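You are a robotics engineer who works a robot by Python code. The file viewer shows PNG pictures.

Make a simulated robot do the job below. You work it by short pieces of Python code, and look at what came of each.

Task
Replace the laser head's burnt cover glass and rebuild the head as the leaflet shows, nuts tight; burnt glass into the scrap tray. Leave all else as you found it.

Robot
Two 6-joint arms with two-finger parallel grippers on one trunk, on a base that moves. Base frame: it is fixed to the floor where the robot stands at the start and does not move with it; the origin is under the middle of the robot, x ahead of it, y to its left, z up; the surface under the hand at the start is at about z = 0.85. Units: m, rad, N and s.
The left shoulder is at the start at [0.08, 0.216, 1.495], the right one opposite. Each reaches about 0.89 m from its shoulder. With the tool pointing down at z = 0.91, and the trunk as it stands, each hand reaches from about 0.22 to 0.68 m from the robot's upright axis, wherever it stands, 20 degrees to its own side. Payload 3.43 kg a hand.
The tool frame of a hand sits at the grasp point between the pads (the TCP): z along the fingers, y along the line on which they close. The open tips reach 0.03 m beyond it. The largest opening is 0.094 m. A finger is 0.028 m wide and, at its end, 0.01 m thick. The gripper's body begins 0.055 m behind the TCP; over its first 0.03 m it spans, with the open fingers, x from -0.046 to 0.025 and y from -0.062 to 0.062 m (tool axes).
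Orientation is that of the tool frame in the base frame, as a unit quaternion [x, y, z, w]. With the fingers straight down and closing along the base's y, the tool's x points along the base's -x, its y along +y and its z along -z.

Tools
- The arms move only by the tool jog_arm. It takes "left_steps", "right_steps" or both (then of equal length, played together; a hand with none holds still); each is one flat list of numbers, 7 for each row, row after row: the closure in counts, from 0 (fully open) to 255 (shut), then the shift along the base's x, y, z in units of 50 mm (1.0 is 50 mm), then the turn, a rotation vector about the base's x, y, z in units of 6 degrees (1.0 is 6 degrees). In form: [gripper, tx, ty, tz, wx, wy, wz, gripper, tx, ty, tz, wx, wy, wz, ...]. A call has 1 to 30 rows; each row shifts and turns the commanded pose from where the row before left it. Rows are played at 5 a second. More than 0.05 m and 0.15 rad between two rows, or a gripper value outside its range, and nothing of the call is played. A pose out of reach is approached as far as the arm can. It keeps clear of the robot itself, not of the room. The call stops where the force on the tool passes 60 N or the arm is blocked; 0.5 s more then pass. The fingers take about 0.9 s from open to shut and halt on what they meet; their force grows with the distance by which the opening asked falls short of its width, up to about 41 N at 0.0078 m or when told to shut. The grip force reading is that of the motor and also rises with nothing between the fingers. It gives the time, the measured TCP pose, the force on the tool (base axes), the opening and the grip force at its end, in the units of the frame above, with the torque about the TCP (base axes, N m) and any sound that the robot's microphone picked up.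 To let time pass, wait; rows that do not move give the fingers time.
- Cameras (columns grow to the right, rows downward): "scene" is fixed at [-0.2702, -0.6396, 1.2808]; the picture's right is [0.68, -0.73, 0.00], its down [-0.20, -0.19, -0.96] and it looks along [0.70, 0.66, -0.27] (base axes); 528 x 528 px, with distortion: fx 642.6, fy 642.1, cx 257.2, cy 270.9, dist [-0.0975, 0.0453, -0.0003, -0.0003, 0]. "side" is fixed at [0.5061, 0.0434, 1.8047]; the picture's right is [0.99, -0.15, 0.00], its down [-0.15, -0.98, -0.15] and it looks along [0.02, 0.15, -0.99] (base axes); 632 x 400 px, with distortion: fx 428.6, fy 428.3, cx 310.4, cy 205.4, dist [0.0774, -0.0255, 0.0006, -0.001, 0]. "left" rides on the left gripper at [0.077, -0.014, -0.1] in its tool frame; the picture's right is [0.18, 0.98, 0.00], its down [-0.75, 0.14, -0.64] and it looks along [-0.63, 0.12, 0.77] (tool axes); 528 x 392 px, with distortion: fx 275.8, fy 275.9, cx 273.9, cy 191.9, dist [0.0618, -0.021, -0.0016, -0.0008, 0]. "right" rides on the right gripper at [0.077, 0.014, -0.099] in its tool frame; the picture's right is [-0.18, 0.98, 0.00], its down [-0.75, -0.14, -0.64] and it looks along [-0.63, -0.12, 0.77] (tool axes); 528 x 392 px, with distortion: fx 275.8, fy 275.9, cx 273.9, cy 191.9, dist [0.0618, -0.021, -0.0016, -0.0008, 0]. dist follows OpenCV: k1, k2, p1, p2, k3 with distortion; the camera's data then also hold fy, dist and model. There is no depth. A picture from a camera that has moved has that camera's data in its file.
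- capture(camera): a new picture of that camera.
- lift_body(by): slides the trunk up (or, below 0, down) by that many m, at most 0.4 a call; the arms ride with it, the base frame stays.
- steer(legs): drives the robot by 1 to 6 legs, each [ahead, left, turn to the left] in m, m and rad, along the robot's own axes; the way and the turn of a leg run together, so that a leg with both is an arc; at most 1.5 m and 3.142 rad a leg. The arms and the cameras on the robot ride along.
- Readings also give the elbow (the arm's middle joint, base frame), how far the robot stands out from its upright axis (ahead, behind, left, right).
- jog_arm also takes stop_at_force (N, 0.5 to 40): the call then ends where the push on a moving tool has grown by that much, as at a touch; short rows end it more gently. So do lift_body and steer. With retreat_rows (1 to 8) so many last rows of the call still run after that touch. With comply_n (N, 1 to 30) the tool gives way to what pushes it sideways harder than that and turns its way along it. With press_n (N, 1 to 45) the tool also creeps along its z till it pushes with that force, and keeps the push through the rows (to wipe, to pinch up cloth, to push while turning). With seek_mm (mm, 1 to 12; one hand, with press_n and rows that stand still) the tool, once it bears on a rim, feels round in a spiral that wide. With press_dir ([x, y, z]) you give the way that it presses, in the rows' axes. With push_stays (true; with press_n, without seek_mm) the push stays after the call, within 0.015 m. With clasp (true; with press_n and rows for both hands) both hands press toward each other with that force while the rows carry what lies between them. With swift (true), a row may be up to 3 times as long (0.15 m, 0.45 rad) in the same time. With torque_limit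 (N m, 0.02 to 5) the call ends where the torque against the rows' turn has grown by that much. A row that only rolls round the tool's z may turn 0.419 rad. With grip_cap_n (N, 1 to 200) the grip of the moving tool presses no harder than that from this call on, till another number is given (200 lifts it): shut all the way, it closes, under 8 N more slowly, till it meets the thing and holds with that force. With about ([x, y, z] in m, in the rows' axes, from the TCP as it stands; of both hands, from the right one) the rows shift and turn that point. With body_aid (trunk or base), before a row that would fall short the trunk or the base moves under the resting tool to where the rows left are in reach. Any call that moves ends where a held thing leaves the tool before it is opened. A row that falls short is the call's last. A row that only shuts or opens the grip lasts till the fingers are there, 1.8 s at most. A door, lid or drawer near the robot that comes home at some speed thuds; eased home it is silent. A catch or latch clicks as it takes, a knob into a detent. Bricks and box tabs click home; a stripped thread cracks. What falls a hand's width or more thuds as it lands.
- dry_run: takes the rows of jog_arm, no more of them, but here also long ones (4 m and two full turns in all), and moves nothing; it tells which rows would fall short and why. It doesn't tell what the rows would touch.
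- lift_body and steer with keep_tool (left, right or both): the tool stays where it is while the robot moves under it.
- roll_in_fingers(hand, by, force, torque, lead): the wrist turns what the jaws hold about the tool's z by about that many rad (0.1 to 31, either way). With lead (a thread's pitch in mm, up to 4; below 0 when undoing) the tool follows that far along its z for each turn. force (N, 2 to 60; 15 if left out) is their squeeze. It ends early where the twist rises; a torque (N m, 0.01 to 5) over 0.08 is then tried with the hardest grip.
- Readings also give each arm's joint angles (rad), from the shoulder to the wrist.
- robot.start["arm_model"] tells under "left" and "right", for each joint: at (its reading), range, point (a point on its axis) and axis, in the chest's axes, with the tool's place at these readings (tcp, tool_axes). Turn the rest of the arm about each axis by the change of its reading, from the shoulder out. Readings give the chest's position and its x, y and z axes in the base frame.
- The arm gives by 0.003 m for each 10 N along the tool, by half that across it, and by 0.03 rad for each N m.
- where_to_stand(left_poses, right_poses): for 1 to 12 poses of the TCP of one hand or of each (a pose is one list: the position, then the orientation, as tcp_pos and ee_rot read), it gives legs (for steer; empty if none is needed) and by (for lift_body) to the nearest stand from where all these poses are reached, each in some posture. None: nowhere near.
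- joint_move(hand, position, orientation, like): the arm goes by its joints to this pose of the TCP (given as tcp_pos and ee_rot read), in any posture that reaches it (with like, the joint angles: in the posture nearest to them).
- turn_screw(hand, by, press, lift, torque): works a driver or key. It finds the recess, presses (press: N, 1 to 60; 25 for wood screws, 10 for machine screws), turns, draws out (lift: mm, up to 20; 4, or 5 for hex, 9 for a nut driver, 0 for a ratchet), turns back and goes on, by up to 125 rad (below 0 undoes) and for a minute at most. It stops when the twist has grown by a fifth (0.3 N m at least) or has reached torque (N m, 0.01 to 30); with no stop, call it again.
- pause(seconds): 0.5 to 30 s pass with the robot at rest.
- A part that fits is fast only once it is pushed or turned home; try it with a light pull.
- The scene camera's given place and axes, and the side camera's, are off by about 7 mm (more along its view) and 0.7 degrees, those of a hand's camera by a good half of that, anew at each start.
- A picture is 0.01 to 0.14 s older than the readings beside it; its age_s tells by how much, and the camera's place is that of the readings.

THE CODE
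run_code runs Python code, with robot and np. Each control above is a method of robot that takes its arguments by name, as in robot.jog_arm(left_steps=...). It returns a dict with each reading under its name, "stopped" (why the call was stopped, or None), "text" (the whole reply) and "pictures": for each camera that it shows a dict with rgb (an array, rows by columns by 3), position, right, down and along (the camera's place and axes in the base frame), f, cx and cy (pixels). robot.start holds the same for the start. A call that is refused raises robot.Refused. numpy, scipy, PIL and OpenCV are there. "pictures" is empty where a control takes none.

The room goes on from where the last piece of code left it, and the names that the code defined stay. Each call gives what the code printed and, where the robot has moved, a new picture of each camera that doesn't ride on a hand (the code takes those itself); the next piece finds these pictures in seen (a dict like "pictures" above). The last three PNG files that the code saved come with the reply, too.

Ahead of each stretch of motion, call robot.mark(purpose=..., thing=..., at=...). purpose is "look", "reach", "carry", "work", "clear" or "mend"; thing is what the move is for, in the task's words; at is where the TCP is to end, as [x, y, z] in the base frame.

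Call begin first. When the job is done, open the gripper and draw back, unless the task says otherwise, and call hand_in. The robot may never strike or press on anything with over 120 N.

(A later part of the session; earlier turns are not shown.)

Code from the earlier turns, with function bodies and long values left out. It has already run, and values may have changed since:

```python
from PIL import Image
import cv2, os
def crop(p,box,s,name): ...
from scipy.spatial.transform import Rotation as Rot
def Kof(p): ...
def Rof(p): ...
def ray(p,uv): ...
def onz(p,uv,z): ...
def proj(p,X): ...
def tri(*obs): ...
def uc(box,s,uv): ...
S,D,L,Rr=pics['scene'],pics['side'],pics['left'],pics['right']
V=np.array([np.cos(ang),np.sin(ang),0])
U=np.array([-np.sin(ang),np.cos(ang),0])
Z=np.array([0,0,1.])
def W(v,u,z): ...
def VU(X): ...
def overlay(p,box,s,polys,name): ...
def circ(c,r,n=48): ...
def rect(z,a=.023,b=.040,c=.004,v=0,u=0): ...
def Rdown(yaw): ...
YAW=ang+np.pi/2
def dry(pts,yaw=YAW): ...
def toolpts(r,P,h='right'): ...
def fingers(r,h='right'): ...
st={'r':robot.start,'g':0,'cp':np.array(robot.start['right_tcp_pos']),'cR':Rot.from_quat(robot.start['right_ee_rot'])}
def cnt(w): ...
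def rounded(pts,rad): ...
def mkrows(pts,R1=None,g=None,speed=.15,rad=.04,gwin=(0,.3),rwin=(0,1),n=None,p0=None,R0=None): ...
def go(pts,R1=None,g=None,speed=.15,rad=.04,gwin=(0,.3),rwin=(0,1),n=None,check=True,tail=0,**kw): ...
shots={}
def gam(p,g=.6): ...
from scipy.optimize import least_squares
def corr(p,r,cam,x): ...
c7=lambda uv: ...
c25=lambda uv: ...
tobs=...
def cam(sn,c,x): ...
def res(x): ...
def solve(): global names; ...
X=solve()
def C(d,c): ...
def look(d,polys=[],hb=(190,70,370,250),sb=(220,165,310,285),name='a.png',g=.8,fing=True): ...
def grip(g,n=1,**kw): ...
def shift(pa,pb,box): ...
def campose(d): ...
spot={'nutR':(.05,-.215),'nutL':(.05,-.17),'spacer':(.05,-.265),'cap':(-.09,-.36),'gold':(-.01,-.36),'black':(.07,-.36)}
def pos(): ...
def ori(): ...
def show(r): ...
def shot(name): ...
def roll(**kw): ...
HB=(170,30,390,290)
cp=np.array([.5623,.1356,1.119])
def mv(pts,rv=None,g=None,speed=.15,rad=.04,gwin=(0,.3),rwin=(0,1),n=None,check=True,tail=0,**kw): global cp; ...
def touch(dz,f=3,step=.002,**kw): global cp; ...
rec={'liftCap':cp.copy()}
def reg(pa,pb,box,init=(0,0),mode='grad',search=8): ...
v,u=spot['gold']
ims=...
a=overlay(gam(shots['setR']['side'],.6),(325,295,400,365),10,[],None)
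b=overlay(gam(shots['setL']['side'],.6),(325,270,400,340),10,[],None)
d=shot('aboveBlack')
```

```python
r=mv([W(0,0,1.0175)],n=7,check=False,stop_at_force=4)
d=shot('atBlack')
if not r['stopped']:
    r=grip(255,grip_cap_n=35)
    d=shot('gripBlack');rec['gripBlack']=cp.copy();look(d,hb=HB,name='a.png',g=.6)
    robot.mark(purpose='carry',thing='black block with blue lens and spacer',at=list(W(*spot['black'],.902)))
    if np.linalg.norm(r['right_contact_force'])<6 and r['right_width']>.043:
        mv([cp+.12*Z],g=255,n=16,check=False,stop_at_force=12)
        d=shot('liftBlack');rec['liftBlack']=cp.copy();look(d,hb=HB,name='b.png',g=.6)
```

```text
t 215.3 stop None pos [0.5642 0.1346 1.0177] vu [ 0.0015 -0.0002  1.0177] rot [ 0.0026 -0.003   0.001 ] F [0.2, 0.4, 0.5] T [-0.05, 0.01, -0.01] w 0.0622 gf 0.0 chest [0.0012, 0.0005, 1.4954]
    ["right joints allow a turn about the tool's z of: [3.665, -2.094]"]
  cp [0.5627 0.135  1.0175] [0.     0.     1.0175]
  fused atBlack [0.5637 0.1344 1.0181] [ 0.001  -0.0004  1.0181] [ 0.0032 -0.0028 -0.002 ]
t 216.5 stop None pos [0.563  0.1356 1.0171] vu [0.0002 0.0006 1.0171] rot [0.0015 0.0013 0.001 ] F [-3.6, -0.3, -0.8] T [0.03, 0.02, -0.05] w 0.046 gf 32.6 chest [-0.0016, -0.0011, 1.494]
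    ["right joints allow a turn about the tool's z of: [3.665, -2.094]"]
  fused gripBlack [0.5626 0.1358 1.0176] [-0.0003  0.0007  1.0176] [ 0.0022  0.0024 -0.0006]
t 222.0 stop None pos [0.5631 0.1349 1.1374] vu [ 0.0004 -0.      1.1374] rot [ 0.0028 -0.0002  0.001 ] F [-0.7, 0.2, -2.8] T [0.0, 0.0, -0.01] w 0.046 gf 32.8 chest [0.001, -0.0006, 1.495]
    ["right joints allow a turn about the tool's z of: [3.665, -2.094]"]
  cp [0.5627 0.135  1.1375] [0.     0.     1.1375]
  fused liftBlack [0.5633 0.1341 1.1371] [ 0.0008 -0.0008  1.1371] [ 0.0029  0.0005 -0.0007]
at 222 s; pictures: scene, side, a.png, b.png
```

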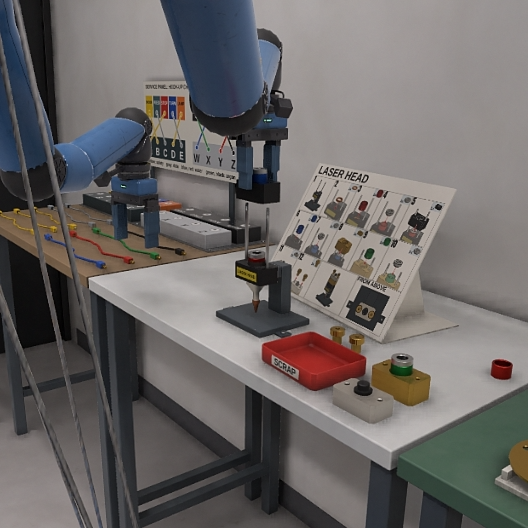

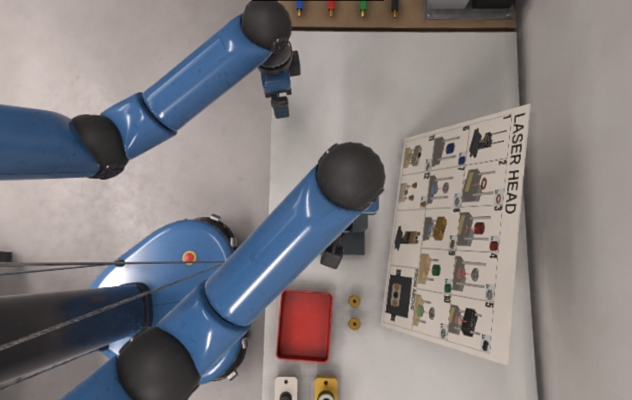

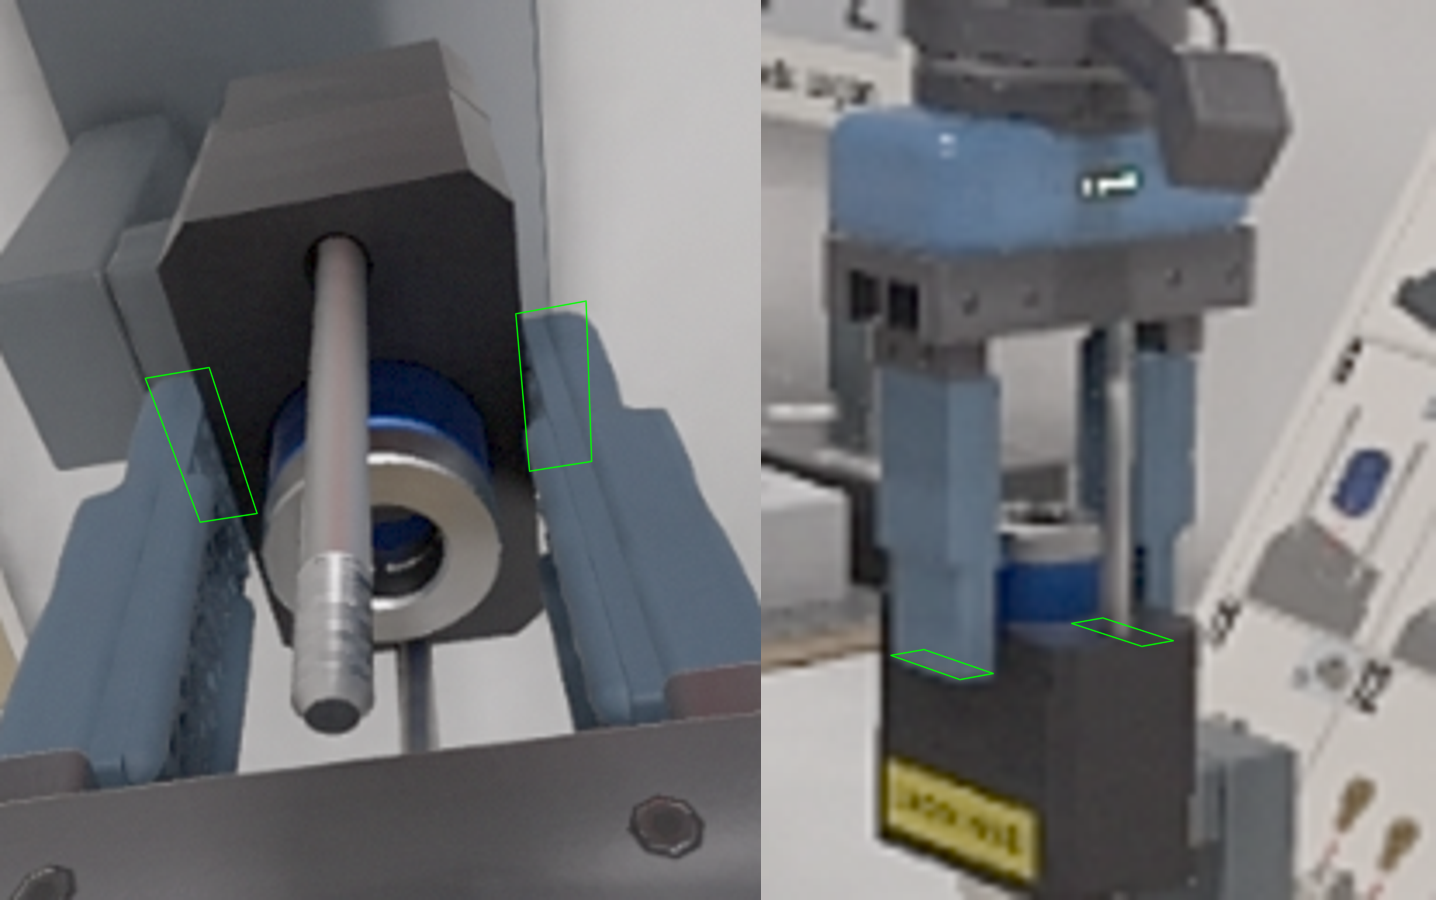

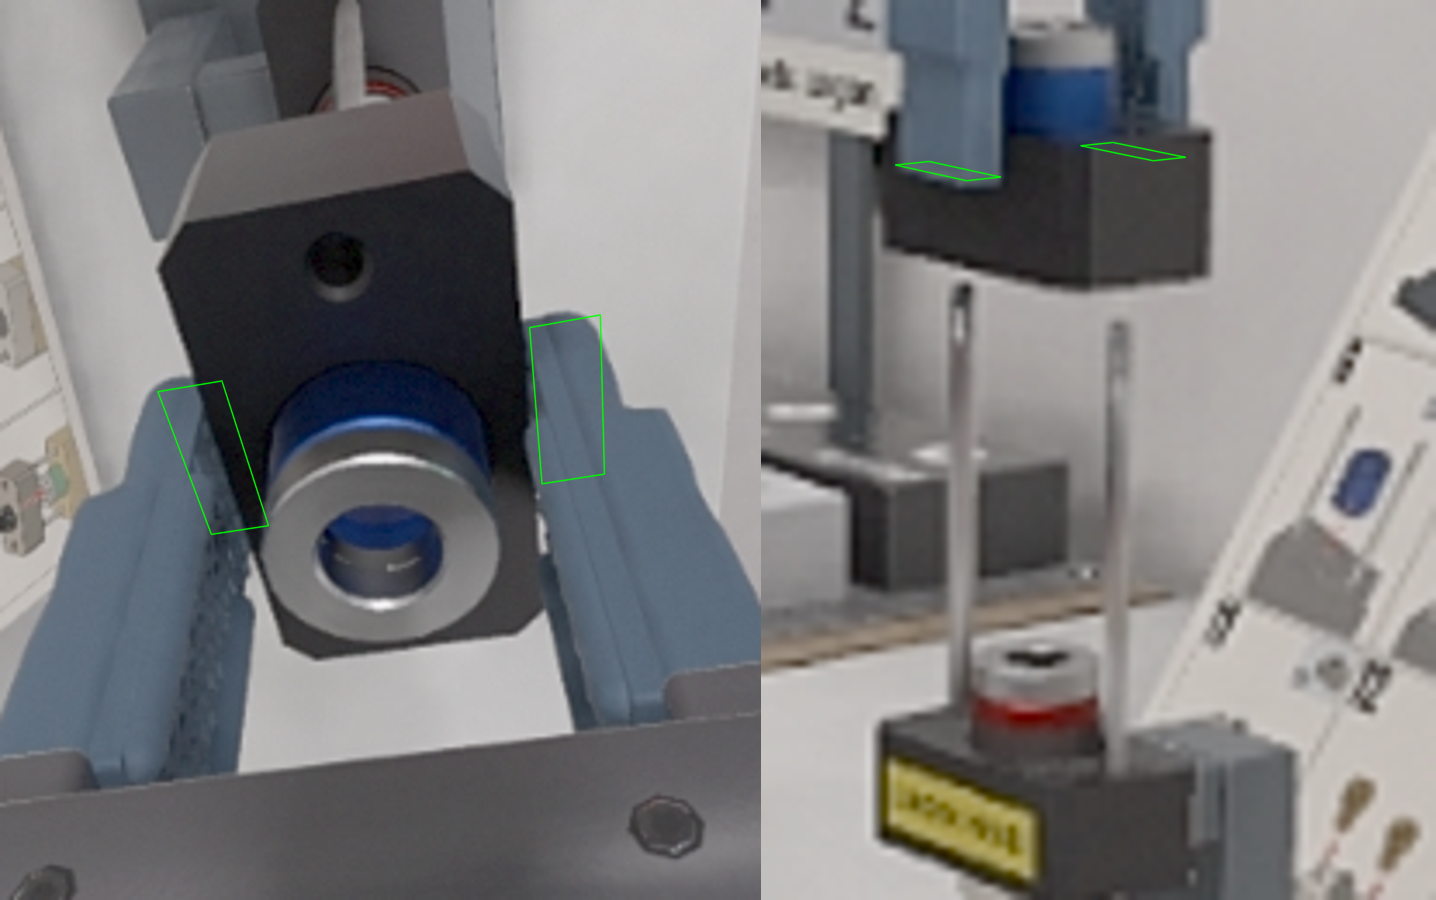

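```python
v,u=spot['black']
robot.mark(purpose='carry',thing='black block with blue lens and spacer',at=list(W(v,u,.902)))
mv([W(.015,-.03,1.143),W(.075,-.15,1.125),W(v,u,1.01),W(v,u,.909)],g=255,speed=.11,rad=[.03,.08,.05])
touch(-.014,5)
d=shot('setBlack');rec['setBlack']=cp.copy();look(d,hb=HB,sb=(390,300,500,430),name='a.png',g=.6)
a=overlay(gam(C(d,'side'),.6),(310,185,370,245),12,[],None)
Image.fromarray(a).save('b.png')
```

```text
t 226.9 stop None pos [ 0.5743 -0.2321  0.9074] vu [ 0.0708 -0.3604  0.9074] rot [0.0015 0.0013 0.001 ] F [-0.1, 0.1, -2.8] T [0.01, 0.0, -0.02] w 0.046 gf 32.7 chest [0.0013, -0.0011, 1.495]
    ["right joints allow a turn about the tool's z of: [4.363, -1.571]"]
  cp [ 0.5736 -0.2316  0.909 ] [ 0.07  -0.36   0.909]
t 228.4 stop stopped in row 5 (right hand): the force on the tool changed by as much as was asked; the commanded pose now lies on the row's line, as far along as the tool got pos [ 0.5758 -0.2327  0.9015] vu [ 0.0723 -0.3607  0.9015] rot [ 0.0028 -0.0002  0.001 ] F [0.2, -0.6, -1.8] T [0.04, -0.07, -0.01] w 0.046 gf 33.2 chest [0.0014, -0.0009, 1.495]
    ["right joints allow a turn about the tool's z of: [4.363, -1.571]", "stopped in row 5 (right hand): the force on the tool changed by as much as was asked; the commanded pose now lies on the row's line, as far along as the tool got"]
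  cp [ 0.5736 -0.2316  0.9015] [ 0.07   -0.36    0.9015]
  fused setBlack [ 0.5748 -0.2327  0.9025] [ 0.0714 -0.3609  0.9025] [ 0.0038  0.0014 -0.0009]
at 228 s; pictures: scene, side, a.png, b.png
```

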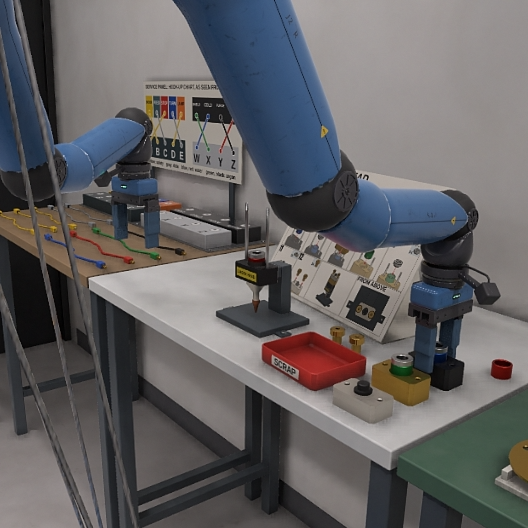

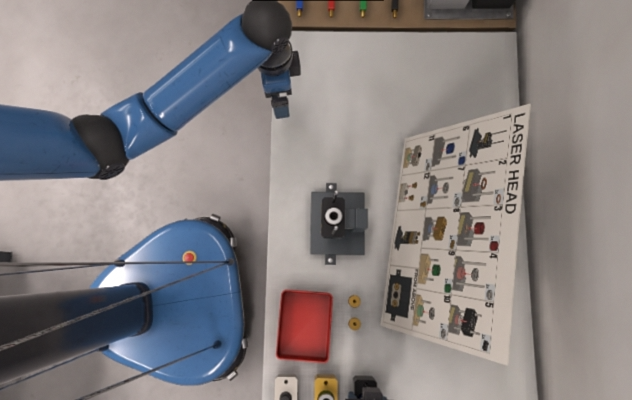

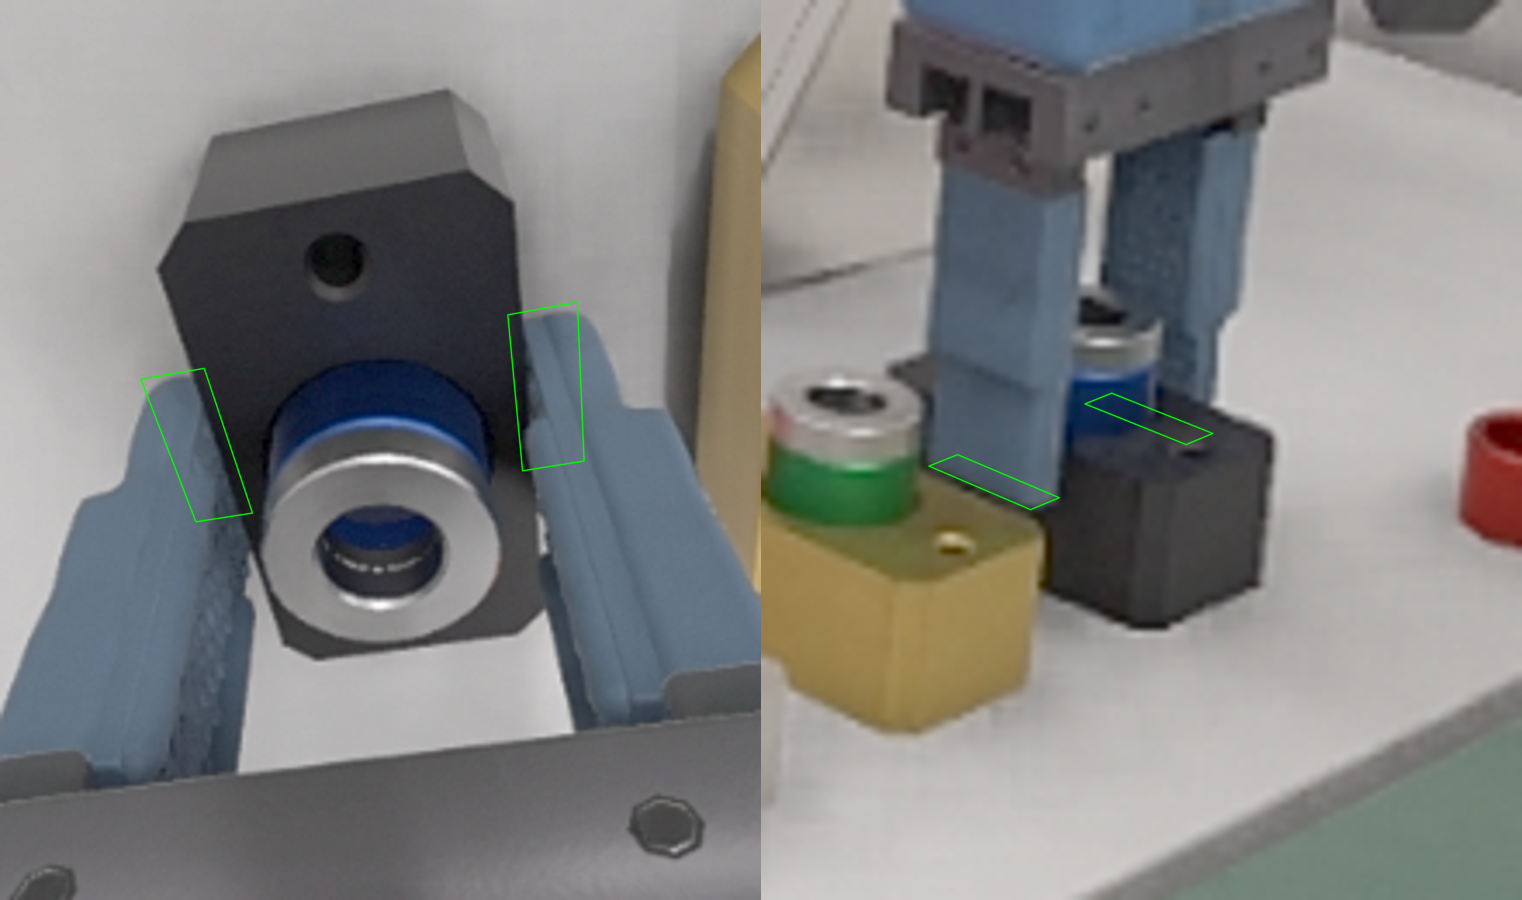

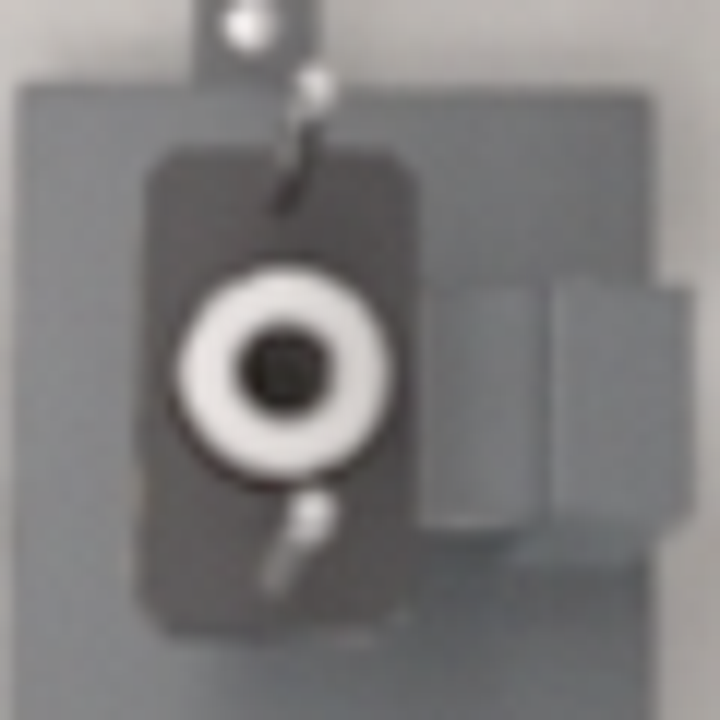

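```python
d=shots['setBlack']
P=[circ(W(0,0,z),.016) for z in (.9625,.9765,.9845)]+[rect(.9625,.023,.04,.005)]+[circ(W(0,s*.031,1.073),.003) for s in(1,-1)]
sc=C(d,'scene')
# mean of several stills against the grain
sc['rgb']=np.mean([robot.capture(camera='scene')['pictures']['scene']['rgb'] for _ in range(4)],0).astype(np.uint8)
a=overlay(gam(sc,.6),(230,240,280,290),15,P,None);b=overlay(gam(sc,.6),(230,240,280,290),15,[],None)
Image.fromarray(np.hstack([a,b])).save('a.png')
G0=np.array([.6583,-.3065,0])
a=overlay(gam(sc,.6),(480,345,528,393),15,[circ(G0+z*Z,.016) for z in (.847,.869)],None);b=overlay(gam(Rr,.6),(100,75,148,123),15,[],None)
Image.fromarray(np.hstack([a,b])).save('b.png')
AL=np.radians(50)
def Rlean(yaw,al): return Rdown(yaw)*Rot.from_rotvec([0,al,0])
RB=Rlean(YAW-np.pi,AL); print(RB.as_matrix().T@np.c_[V,U,Z])
CORN=np.array([-.0135,0,.03])
def tcp_for(corner,R): return np.array(corner)-R.apply(CORN)
def trap(n,acc=.2):
    t=(np.arange(n)+.5)/n; w=np.minimum(1,np.minimum(t,1-t)/acc); return np.r_[0,np.cumsum(w)]/w.sum()
cy,ca=YAW,0.
def rows2(pts,yaw,al,n,g,rad=.05,ywin=(0,1),awin=(0,1),acc=.2,p0=None,y0=None,a0=None,gat=0):
    p0=cp if p0 is None else p0; y0=cy if y0 is None else y0; a0=ca if a0 is None else a0
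    P=rounded([p0]+list(pts),rad); s=np.r_[0,np.cumsum(np.linalg.norm(np.diff(P,axis=0),axis=1))]; f=trap(n,acc)
    Q=np.c_[[np.interp(f*s[-1],s,P[:,k]) for k in range(3)]].T
    fy=np.clip((f-ywin[0])/(ywin[1]-ywin[0]),0,1); fa=np.clip((f-awin[0])/(awin[1]-awin[0]),0,1)
    Rs=[Rlean(y0+(yaw-y0)*a,a0+(al-a0)*b) for a,b in zip(fy,fa)]; rows=[];mx=0
    for i in range(n):
        rv=(Rs[i+1]*Rs[i].inv()).as_rotvec(); mx=max(mx,np.linalg.norm(rv))
        rows+=[g if f[i+1]>=gat else st['g'],*((Q[i+1]-Q[i])/.05),*(np.degrees(rv)/6)]
    print('max turn',round(mx,3),'max step',np.linalg.norm(np.diff(Q,axis=0),axis=1).max().round(4))
    return [float(x) for x in rows],Q,Rs
pre=tcp_for(W(0,-.075,1.0),RB); print(pre,VU(pre))
rows,Q,Rs=rows2([W(.07,-.36,1.03),W(.02,-.2,1.06),pre],YAW-np.pi,AL,30,cnt(.06),ywin=(.13,1),awin=(.4,1),acc=.08)
print(robot.dry_run(right_steps=rows)['text'])
```

```text
[[-0.      0.6428  0.766 ]
 [ 1.      0.      0.    ]
 [-0.      0.766  -0.6428]]
[0.5483 0.0469 1.0296] [ 0.     -0.0893  1.0296]
max turn 0.141 max step 0.0144
right hand would fall short: row 16, 17, 18, 19 (row 16: joint 5 at its end (1 is at the shoulder); short by 0.013 m and 0.122 rad; another posture of the arm reaches the last pose; with body_aid the robot looks for a place from which the rows are in reach)
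at 228 s; pictures: scene, side, a.png, b.png
```

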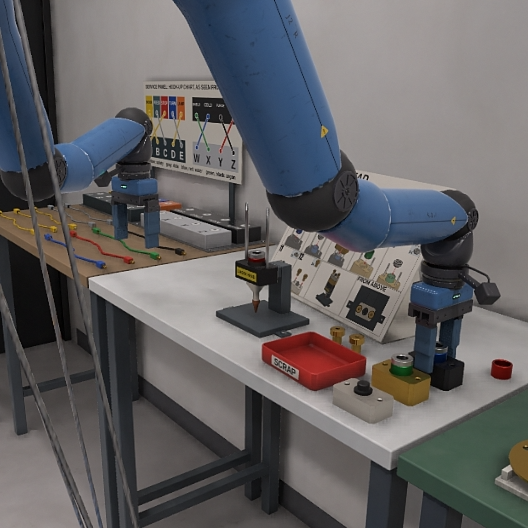

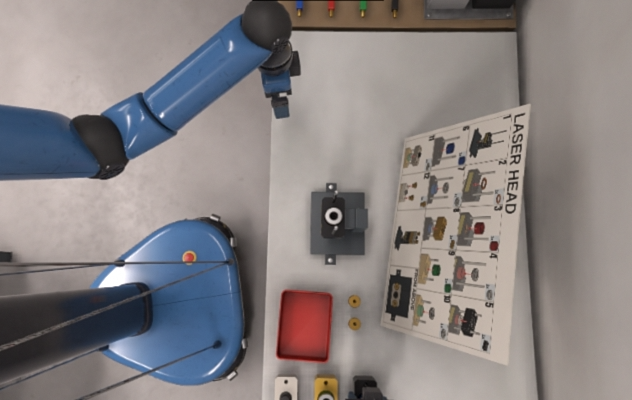

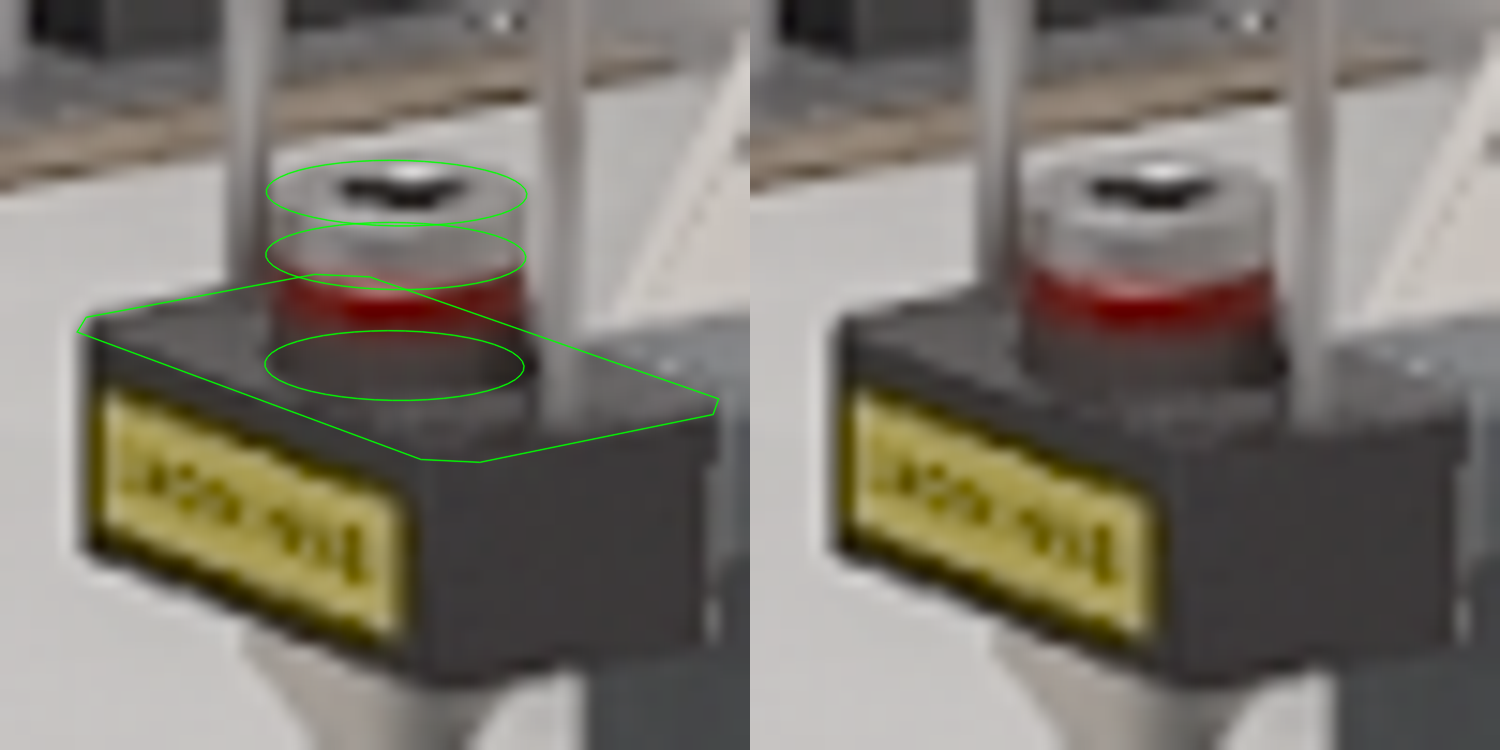

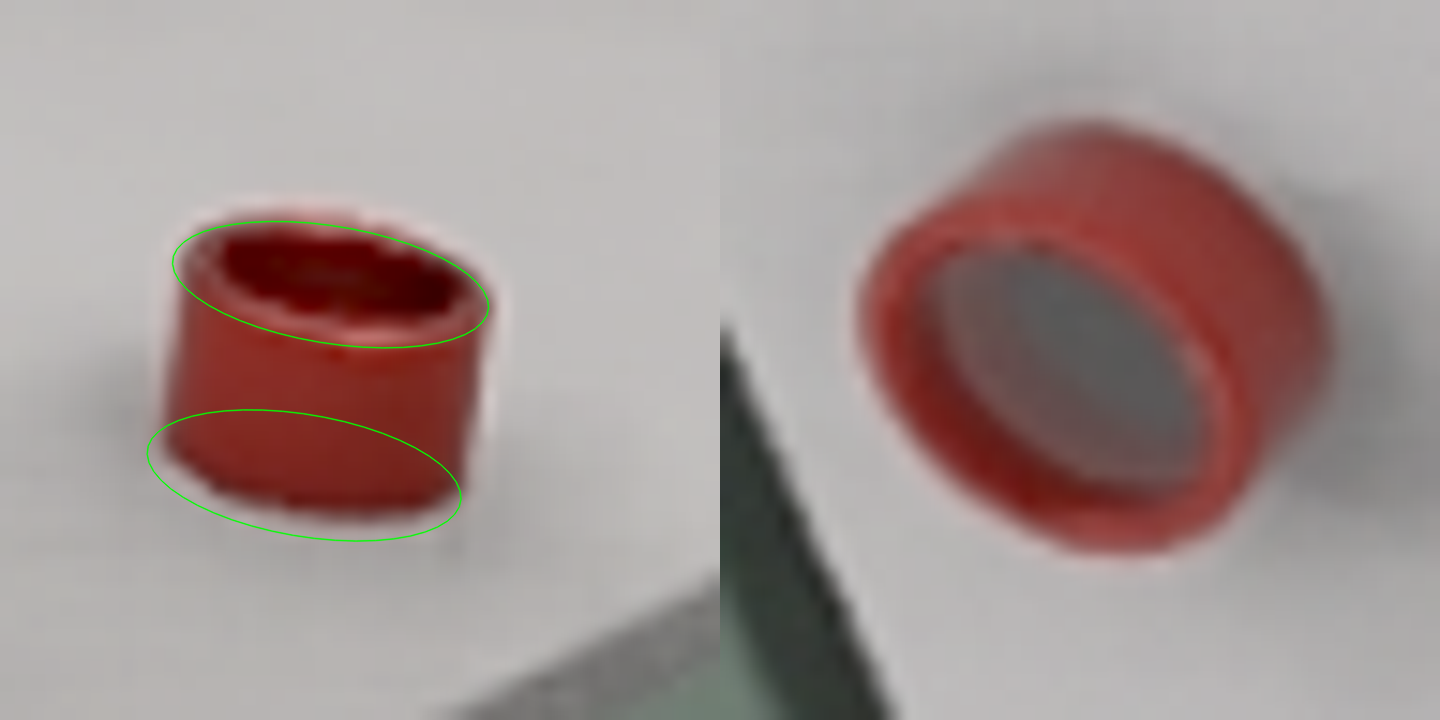

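```python
ct=np.zeros(3)
def Ryt(y,t): return Rot.from_rotvec(t)*Rdown(y)
def rows2(pts,yaw,tilt,n,g,rad=.05,ywin=(0,1),awin=(0,1),acc=.2,p0=None,y0=None,t0=None,gat=0):
    p0=cp if p0 is None else p0; y0=cy if y0 is None else y0; t0=ct if t0 is None else t0
    P=rounded([p0]+list(pts),rad); s=np.r_[0,np.cumsum(np.linalg.norm(np.diff(P,axis=0),axis=1))]; f=trap(n,acc)
    Q=np.c_[[np.interp(f*s[-1],s,P[:,k]) for k in range(3)]].T
    fy=np.clip((f-ywin[0])/(ywin[1]-ywin[0]),0,1); fa=np.clip((f-awin[0])/(awin[1]-awin[0]),0,1)
    Rs=[Ryt(y0+(yaw-y0)*a,t0+(tilt-t0)*b) for a,b in zip(fy,fa)]; rows=[];mx=0
    for i in range(n):
        rv=(Rs[i+1]*Rs[i].inv()).as_rotvec(); mx=max(mx,np.linalg.norm(rv))
        rows+=[g if f[i+1]>=gat else st['g'],*((Q[i+1]-Q[i])/.05),*(np.degrees(rv)/6)]
    print('max turn',round(mx,3),'max step',np.linalg.norm(np.diff(Q,axis=0),axis=1).max().round(4))
    return [float(x) for x in rows],Q,Rs
# simple clearance model: hand as point cloud, room as boxes/cylinders
def boxpts(x,y,z,h=.004):
    g=np.stack(np.meshgrid(*[np.linspace(a,b,max(2,int(abs(b-a)/h)+1)) for a,b in (x,y,z)],indexing='ij'),-1)
    m=np.ones(g.shape[:3],bool); m[1:-1,1:-1,1:-1]=False; return g[m]
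def handpts(w):
    P=[boxpts((-.025,.025),(-.055,.055),(-.055,-.105)),boxpts((-.046,-.025),(-.018,.018),(-.057,-.1)),boxpts((.06,.105),(-.006,.034),(-.09,-.135),.008),boxpts((-.042,.042),(-.042,.042),(-.105,-.25),.012)]
    for s in(1,-1): P+=[boxpts((-.014,.014),(s*w/2,s*(w/2+.01)),(.03,.005),.003),boxpts((-.016,.016),(s*(w/2-.002),s*(w/2+.016)),(.006,-.055))]
    return np.concatenate(P)
def sdbox(Q,c,h): q=np.abs(Q-c)-h; return np.linalg.norm(np.maximum(q,0),axis=1)+np.minimum(q.max(1),0)
OBS={'rodR':((0,-.031,1.018),(.003,.003,.055)),'rodL':((0,.031,1.018),(.003,.003,.055)),'base':((0,0,.948),(.023,.04,.0145)),'col':((.047,0,.905),(.023,.02,.0575)),
'plate':((.016,0,.852),(.06,.07,.006)),'tray':((-.053,-.215,.86),(.06,.075,.016)),'nuts':((.05,-.192,.862),(.013,.036,.014)),
'cap':((-.09,-.36,.868),(.023,.04,.02)),'gold':((-.01,-.36,.865),(.023,.04,.018)),'goldlens':((-.01,-.36,.88),(.016,.016,.025)),'black':((.07,-.36,.865),(.023,.04,.018)),'blacklens':((.07,-.36,.88),(.016,.016,.025)),
'table':((.14,-.3,.8),(.277,.8,.047))}
LA,LB,LC=VU([.6368,-.0994,.8512]),VU([.7816,-.1427,1.1125]),VU([.9062,.2593,1.1123])
e1=(LB-LA);e2=LC-LB;LM=np.array([e1/np.linalg.norm(e1),e2/np.linalg.norm(e2),np.cross(e1,e2)/np.linalg.norm(np.cross(e1,e2))])
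def clear(Q,Rs,w):
    hp=handpts(w);out={}
    for p,R in zip(Q,Rs):
        X_=(p+R.apply(hp)-W(0,0,0))@np.c_[V,U,Z]
        for k,(c,h) in OBS.items(): out[k]=min(out.get(k,9),sdbox(X_,np.array(c),np.array(h)).min())
        out['leaf']=min(out.get('leaf',9),sdbox((X_-LA-e1/2-e2/2)@LM.T,np.zeros(3),np.array([np.linalg.norm(e1)/2,np.linalg.norm(e2)/2,.003])).min())
    print('clear mm',{k:round(1000*x) for k,x in out.items() if x<.04}); return min(out.values())
def mv2(pts,yaw,tilt,n,g,w=.06,minclear=.002,jog={},dry=False,**k):
    global cp,cy,ct
    rows,Q,Rs=rows2(pts,yaw,np.array(tilt),n,g,**k)
    c=clear(Q,Rs,w); t=robot.dry_run(right_steps=rows)['text']
    if dry: print(t); return
    if 'would fall short' in t or c<minclear: raise Exception(t)
    r=show(robot.jog_arm(right_steps=rows,**jog)); st['g']=g
    if r['stopped']: raise Exception('stopped')
    cp=np.array(pts[-1]);cy=yaw;ct=np.array(tilt)
    print('  cp',VU(cp),'roterr',(ori()*Ryt(cy,ct).inv()).as_rotvec(),'q',r['right_joint angles']); return r
args=dict(pts=[W(.07,-.36,1.02),W(.03,-.2,1.05),pre],yaw=YAW-np.pi,tilt=AL*V,n=30,g=cnt(.044),ywin=(.13,1),awin=(.2,1),acc=.08,gat=.5)
mv2(**args,dry=True)
robot.mark(purpose='clear',thing='black block with blue lens and spacer',at=list(W(v,u,.97)))
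grip(cnt(.060))
d=shot('relBlack')
robot.mark(purpose='reach',thing='spacer on the burnt cover glass',at=list(tcp_for(W(0,0,.978),RB)))
mv2(**args)
d=shot('preSp');look(d,P,hb=(140,20,420,300),sb=(225,185,335,305),name='a.png',g=.7)
```

```text
max turn 0.136 max step 0.014
clear mm {'rodR': 36, 'gold': 17, 'goldlens': 18, 'black': 7, 'blacklens': 12, 'table': 24}
every row is in reach
t 229.3 stop None pos [ 0.5752 -0.2325  0.9036] vu [ 0.0717 -0.3606  0.9036] rot [ 0.0028 -0.0002  0.001 ] F [0.6, -0.2, 0.0] T [0.0, 0.01, -0.04] w 0.0596 gf 0.1 chest [0.0008, -0.0007, 1.495]
    ["right joints allow a turn about the tool's z of: [4.363, -1.571]"]
  fused relBlack [ 0.5743 -0.2329  0.9025] [ 0.0709 -0.3612  0.9025] [ 0.0028  0.0003 -0.001 ]
max turn 0.136 max step 0.014
clear mm {'rodR': 36, 'gold': 17, 'goldlens': 18, 'black': 7, 'blacklens': 12, 'table': 24}
t 235.7 stop None pos [0.549  0.0468 1.0306] vu [ 0.0007 -0.0893  1.0306] rot [ 0.211   1.3078 -2.8456] F [-0.4, 0.7, -0.1] T [0.03, 0.01, 0.01] w 0.0437 gf 0.0 chest [0.0009, -0.0008, 1.495]
    ["right joints allow a turn about the tool's z of: [1.047, -4.887]"]
  cp [ 0.     -0.0893  1.0296] roterr [-0.0011  0.0008  0.0033] q [-0.237, 0.288, 0.0, 1.417, 0.806, -1.361, 1.936]
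  fused preSp [0.5493 0.0473 1.031 ] [ 0.0009 -0.0887  1.031 ] [ 0.2126  1.3093 -2.8461]
at 236 s; pictures: scene, side, a.png
```

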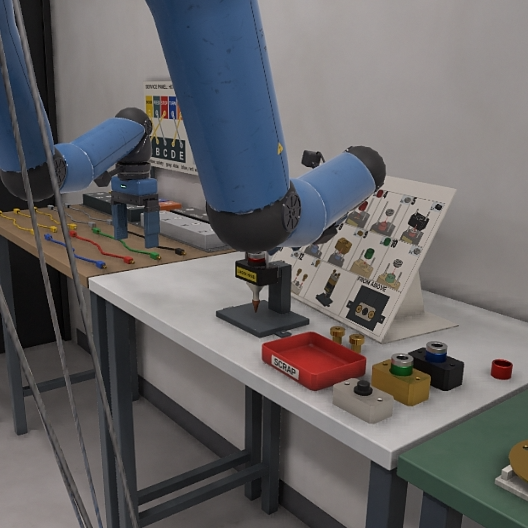

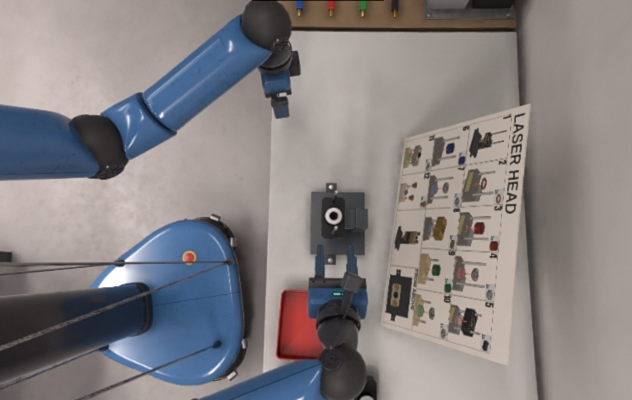

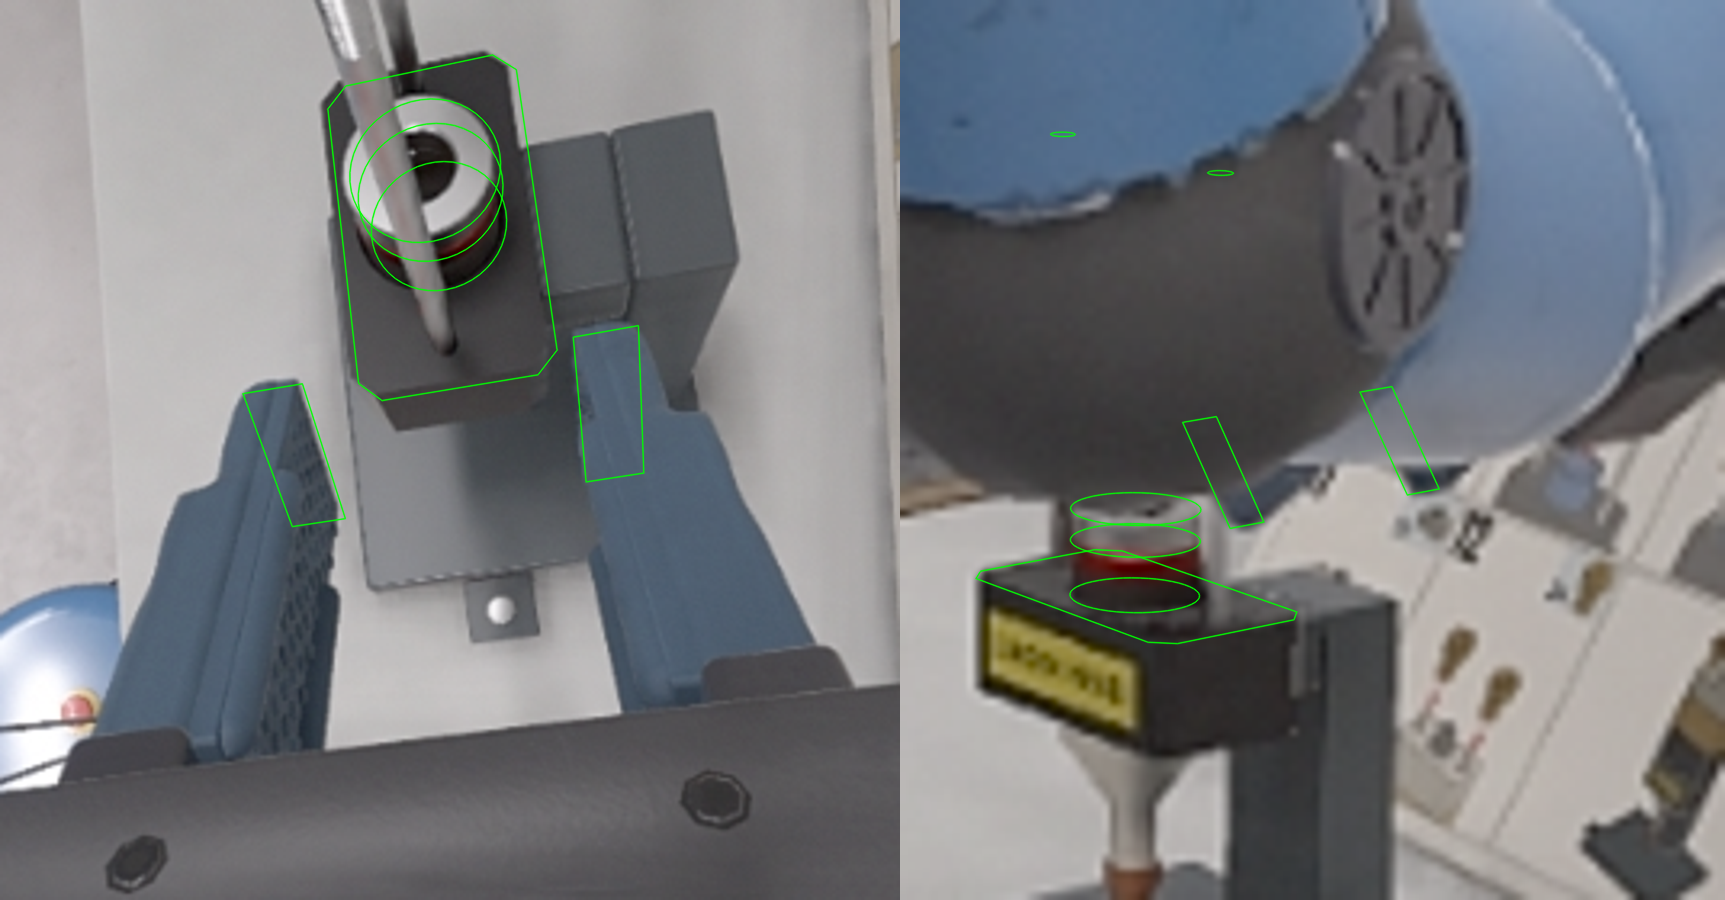

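```python
Ps=[];Rs_=[]
for k,d in shots.items():
    Rt=Rot.from_quat(d['r']['right_ee_rot']).as_matrix()
    Rs_.append(Rt.T@Rof(d['right']).T); Ps.append(Rt.T@(d['right']['position']-np.array(d['r']['right_tcp_pos'])))
PTC=np.mean(Ps,0); RTC=Rot.from_matrix(Rs_).mean().as_matrix(); print(PTC,np.std(Ps,0))
def tcam(x,rgb=None,p=np.zeros(3),R=Rot.identity()):
    q=dict(Rr); Rc=R.as_matrix()@RTC; q['position']=p+R.apply(PTC); q['right'],q['down'],q['along']=Rc.T
    if rgb is not None: q['rgb']=rgb
    return corr(q,None,None,x)
def rs(x):
    out=list((x[3:6]-X[15:18])/.003)+list(x[:3]/.004)
    for sn,c,h,sy,sx,ye,dz,uv,sg in tobs:
        if c=='right': out+=list((proj(tcam(x[:6]),[(sx*x[6],sy*(shots[sn]['r']['right_width']/2+x[7]),.03)])[0]-uv)/sg)
    return out+[x[7]/.0005]
s=least_squares(rs,np.r_[X[12:18],.0133,0],x_scale=.001); XT=s.x[:6]; print(s.x,np.round(s.fun,1))
def HC(d,p=None,R=None): return tcam(XT,d['right']['rgb'],cp if p is None else p,Ryt(cy,ct) if R is None else R)
def edgefit(camf,polys,x0,iters=4,rng=3,prior=None):
    # shift a model (function of x) onto the picture's edges
    x=np.array(x0,float); img=cv2.GaussianBlur(np.sqrt(camf(x)['rgb'].astype(np.float32)*255),(0,0),.6)
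    from scipy.ndimage import map_coordinates as mc
    for it in range(iters):
        c=camf(x); T=[];N=[];Wt=[]
        for Pl in polys(x):
            q=proj(c,Pl); t=np.gradient(q,axis=0); n=np.c_[t[:,1],-t[:,0]]; n/=np.linalg.norm(n,axis=1)[:,None]
            rr=rng if it<2 else 1.5; ss=np.arange(-rr,rr+.01,.1); Sx=q[:,None]+n[:,None]*ss[None,:,None]
            v_=np.stack([mc(img[...,k],[Sx[...,1],Sx[...,0]],order=3) for k in range(3)],-1)
            g=np.linalg.norm(np.gradient(v_,.1,axis=1),axis=2); j=g.argmax(1); m=g.max(1)
            T.append(q+n*ss[j][:,None]);N.append(n);Wt.append(np.clip(m/25,0,1)*((j>0)&(j<len(ss)-1)))
        T,N,Wt=map(np.concatenate,(T,N,Wt))
        def f(y):
            e=((proj(camf(y),np.concatenate(polys(y)))-T)*N).sum(1)*Wt
            return e if prior is None else np.r_[e,prior(y)]
        s=least_squares(f,x,x_scale=.001,loss='cauchy',f_scale=.3); x=s.x
    return x,np.median(np.abs(s.fun[:len(Wt)][Wt>.5])),int((Wt>.5).sum())
def segs(Pl,h=.002): return [np.linspace(a,b,max(4,int(np.linalg.norm(b-a)/h)))[1:-1] for a,b in zip(Pl[:-1],Pl[1:])]
B=np.c_[V,U,Z]
# upright views: offset of the true hand from the commanded pose, and the spacer's size
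for k,p,zt in (('aboveGold',W(0,0,1.1),1.0325),('aboveBlack',W(0,0,1.045),.9975),('atGold',W(0,0,1.036),1.0325),('atBlack',W(0,0,1.0175),.9975)):
    d=shots[k]
    print(k,edgefit(lambda x:HC(d,p+B@x[:3],Rdown(YAW+x[5])),lambda x:segs(rect(zt,.023,.04,.005))+[circ(W(0,0,zt+x[4]),x[3])],[0,0,0,.0157,.0215,0]))
d=shots['preSp']
x,e,n=edgefit(lambda x:HC(d,cp+B@x[:3]),lambda x:segs(rect(.9625,.023,.04,.005))+[circ(W(0,0,x[4]),x[3])],[0.001,0,0,.0157,.984]);print(x,e,n)
overlay(gam(HC(d,cp+B@x[:3]),.7),(220,20,380,170),6,[rect(.9625,.023,.04,.005),circ(W(0,0,x[4]),x[3])],'a.png')
```

```text
[ 0.0772  0.0147 -0.0991] [0.0008 0.0008 0.001 ]
[-0.0031 -0.0016 -0.0018 -0.0043  0.0028 -0.0011  0.0134  0.0004] [-0.1  0.2 -1.2 -0.8 -0.4 -0.5  0.2  0.2  0.1  1.2  0.3  0.3  0.3 -1.4 -0.3 -0.4  0.5 -0.1 -0.8 -0.2  0.9]
aboveGold (array([ 0.0011, -0.0014,  0.0016,  0.016 ,  0.0217,  0.0033]), np.float64(0.11152104094854665), 146)
aboveBlack (array([ 0.0017, -0.0013,  0.0002,  0.0161,  0.022 ,  0.0018]), np.float64(0.10120612540874024), 144)
atGold (array([ 0.0013, -0.0005,  0.0006,  0.0154,  0.0223,  0.0031]), np.float64(0.10121024620395813), 127)
atBlack (array([ 0.0017, -0.0012,  0.0006,  0.0161,  0.022 ,  0.0017]), np.float64(0.0980580436136391), 127)
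[ 0.0018 -0.0001  0.0008  0.0159  0.984 ] 0.11238945958367384 110
at 236 s; pictures: a.png
```

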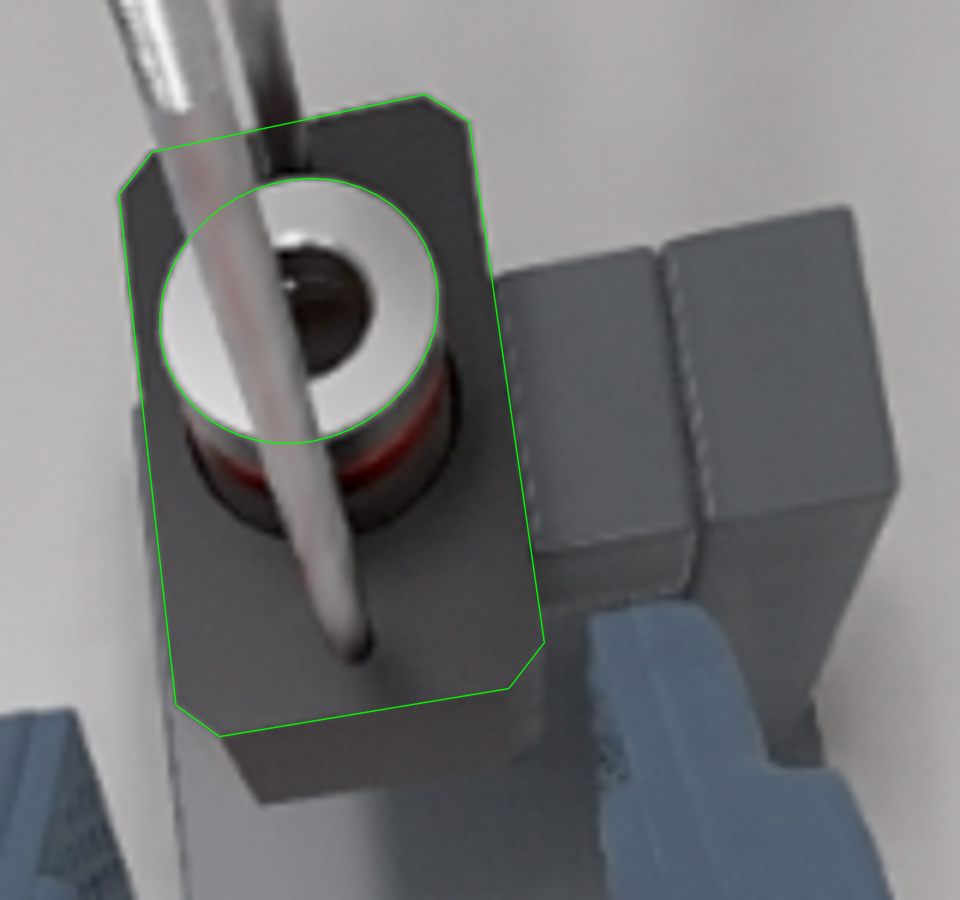

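```python
tgt=tcp_for(W(-.0017,0,.977),RB)
mv2([tgt],cy,ct,10,cnt(.044),w=.044,acc=.3,jog=dict(stop_at_force=5))
d=shot('atSp')
BASE=lambda: segs(rect(.9625,.023,.04,.005))
x,e,n=edgefit(lambda x:HC(d,cp+B@x[:3]),lambda x:BASE()+[circ(W(0,0,.9845),.016)],[0.0018,0,0.0008]);print(x,e,n)
print('corner',VU(cp+B@x+RB.apply(CORN)))
def fing(p,R,w): return [p+R.apply([(-.0134,s*w/2,.005),(-.0134,s*w/2,.03),(.0134,s*w/2,.03),(.0134,s*w/2,.005)]) for s in(1,-1)]
def look2(d,x,polys,name='a.png',hb=(170,30,390,250),sb=(225,215,295,295),g=.7):
    p=cp+B@x[:3]; R=Ryt(cy,ct); f=fing(p,R,d['r']['right_width'])
    a=overlay(gam(HC(d,p),g),hb,900/(hb[3]-hb[1]),f+polys,None);b=overlay(gam(C(d,'scene'),g),sb,900/(sb[3]-sb[1]),[],None)
    h=min(len(a),len(b)); Image.fromarray(np.hstack([a[:h],b[:h]])).save(name)
look2(d,x,[rect(.9625,.023,.04,.005),circ(W(0,0,.9845),.016)])
```

```text
max turn 0 max step 0.0112
clear mm {'rodR': 6, 'rodL': 20, 'base': 14, 'col': 14}
t 239.5 stop None pos [0.56   0.1219 1.0075] vu [-0.0005 -0.0134  1.0075] rot [ 0.2109  1.3068 -2.843 ] F [0.0, -0.6, -0.3] T [0.04, -0.02, 0.02] w 0.0437 gf 0.1 chest [0.0008, -0.0007, 1.495]
    ["right joints allow a turn about the tool's z of: [1.047, -4.887]"]
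  cp [-0.0017 -0.0143  1.0066] roterr [-0.0012 -0.0004  0.0059] q [-0.38, 0.389, 0.0, 1.194, 0.792, -1.176, 1.946]
  fused atSp [0.56   0.1217 1.0076] [-0.0005 -0.0136  1.0076] [ 0.2109  1.3068 -2.8432]
[ 0.0015 -0.0004  0.0014] 0.3280997108763875 131
corner [-0.0002 -0.0004  0.9784]
at 239 s; pictures: scene, side, a.png
```

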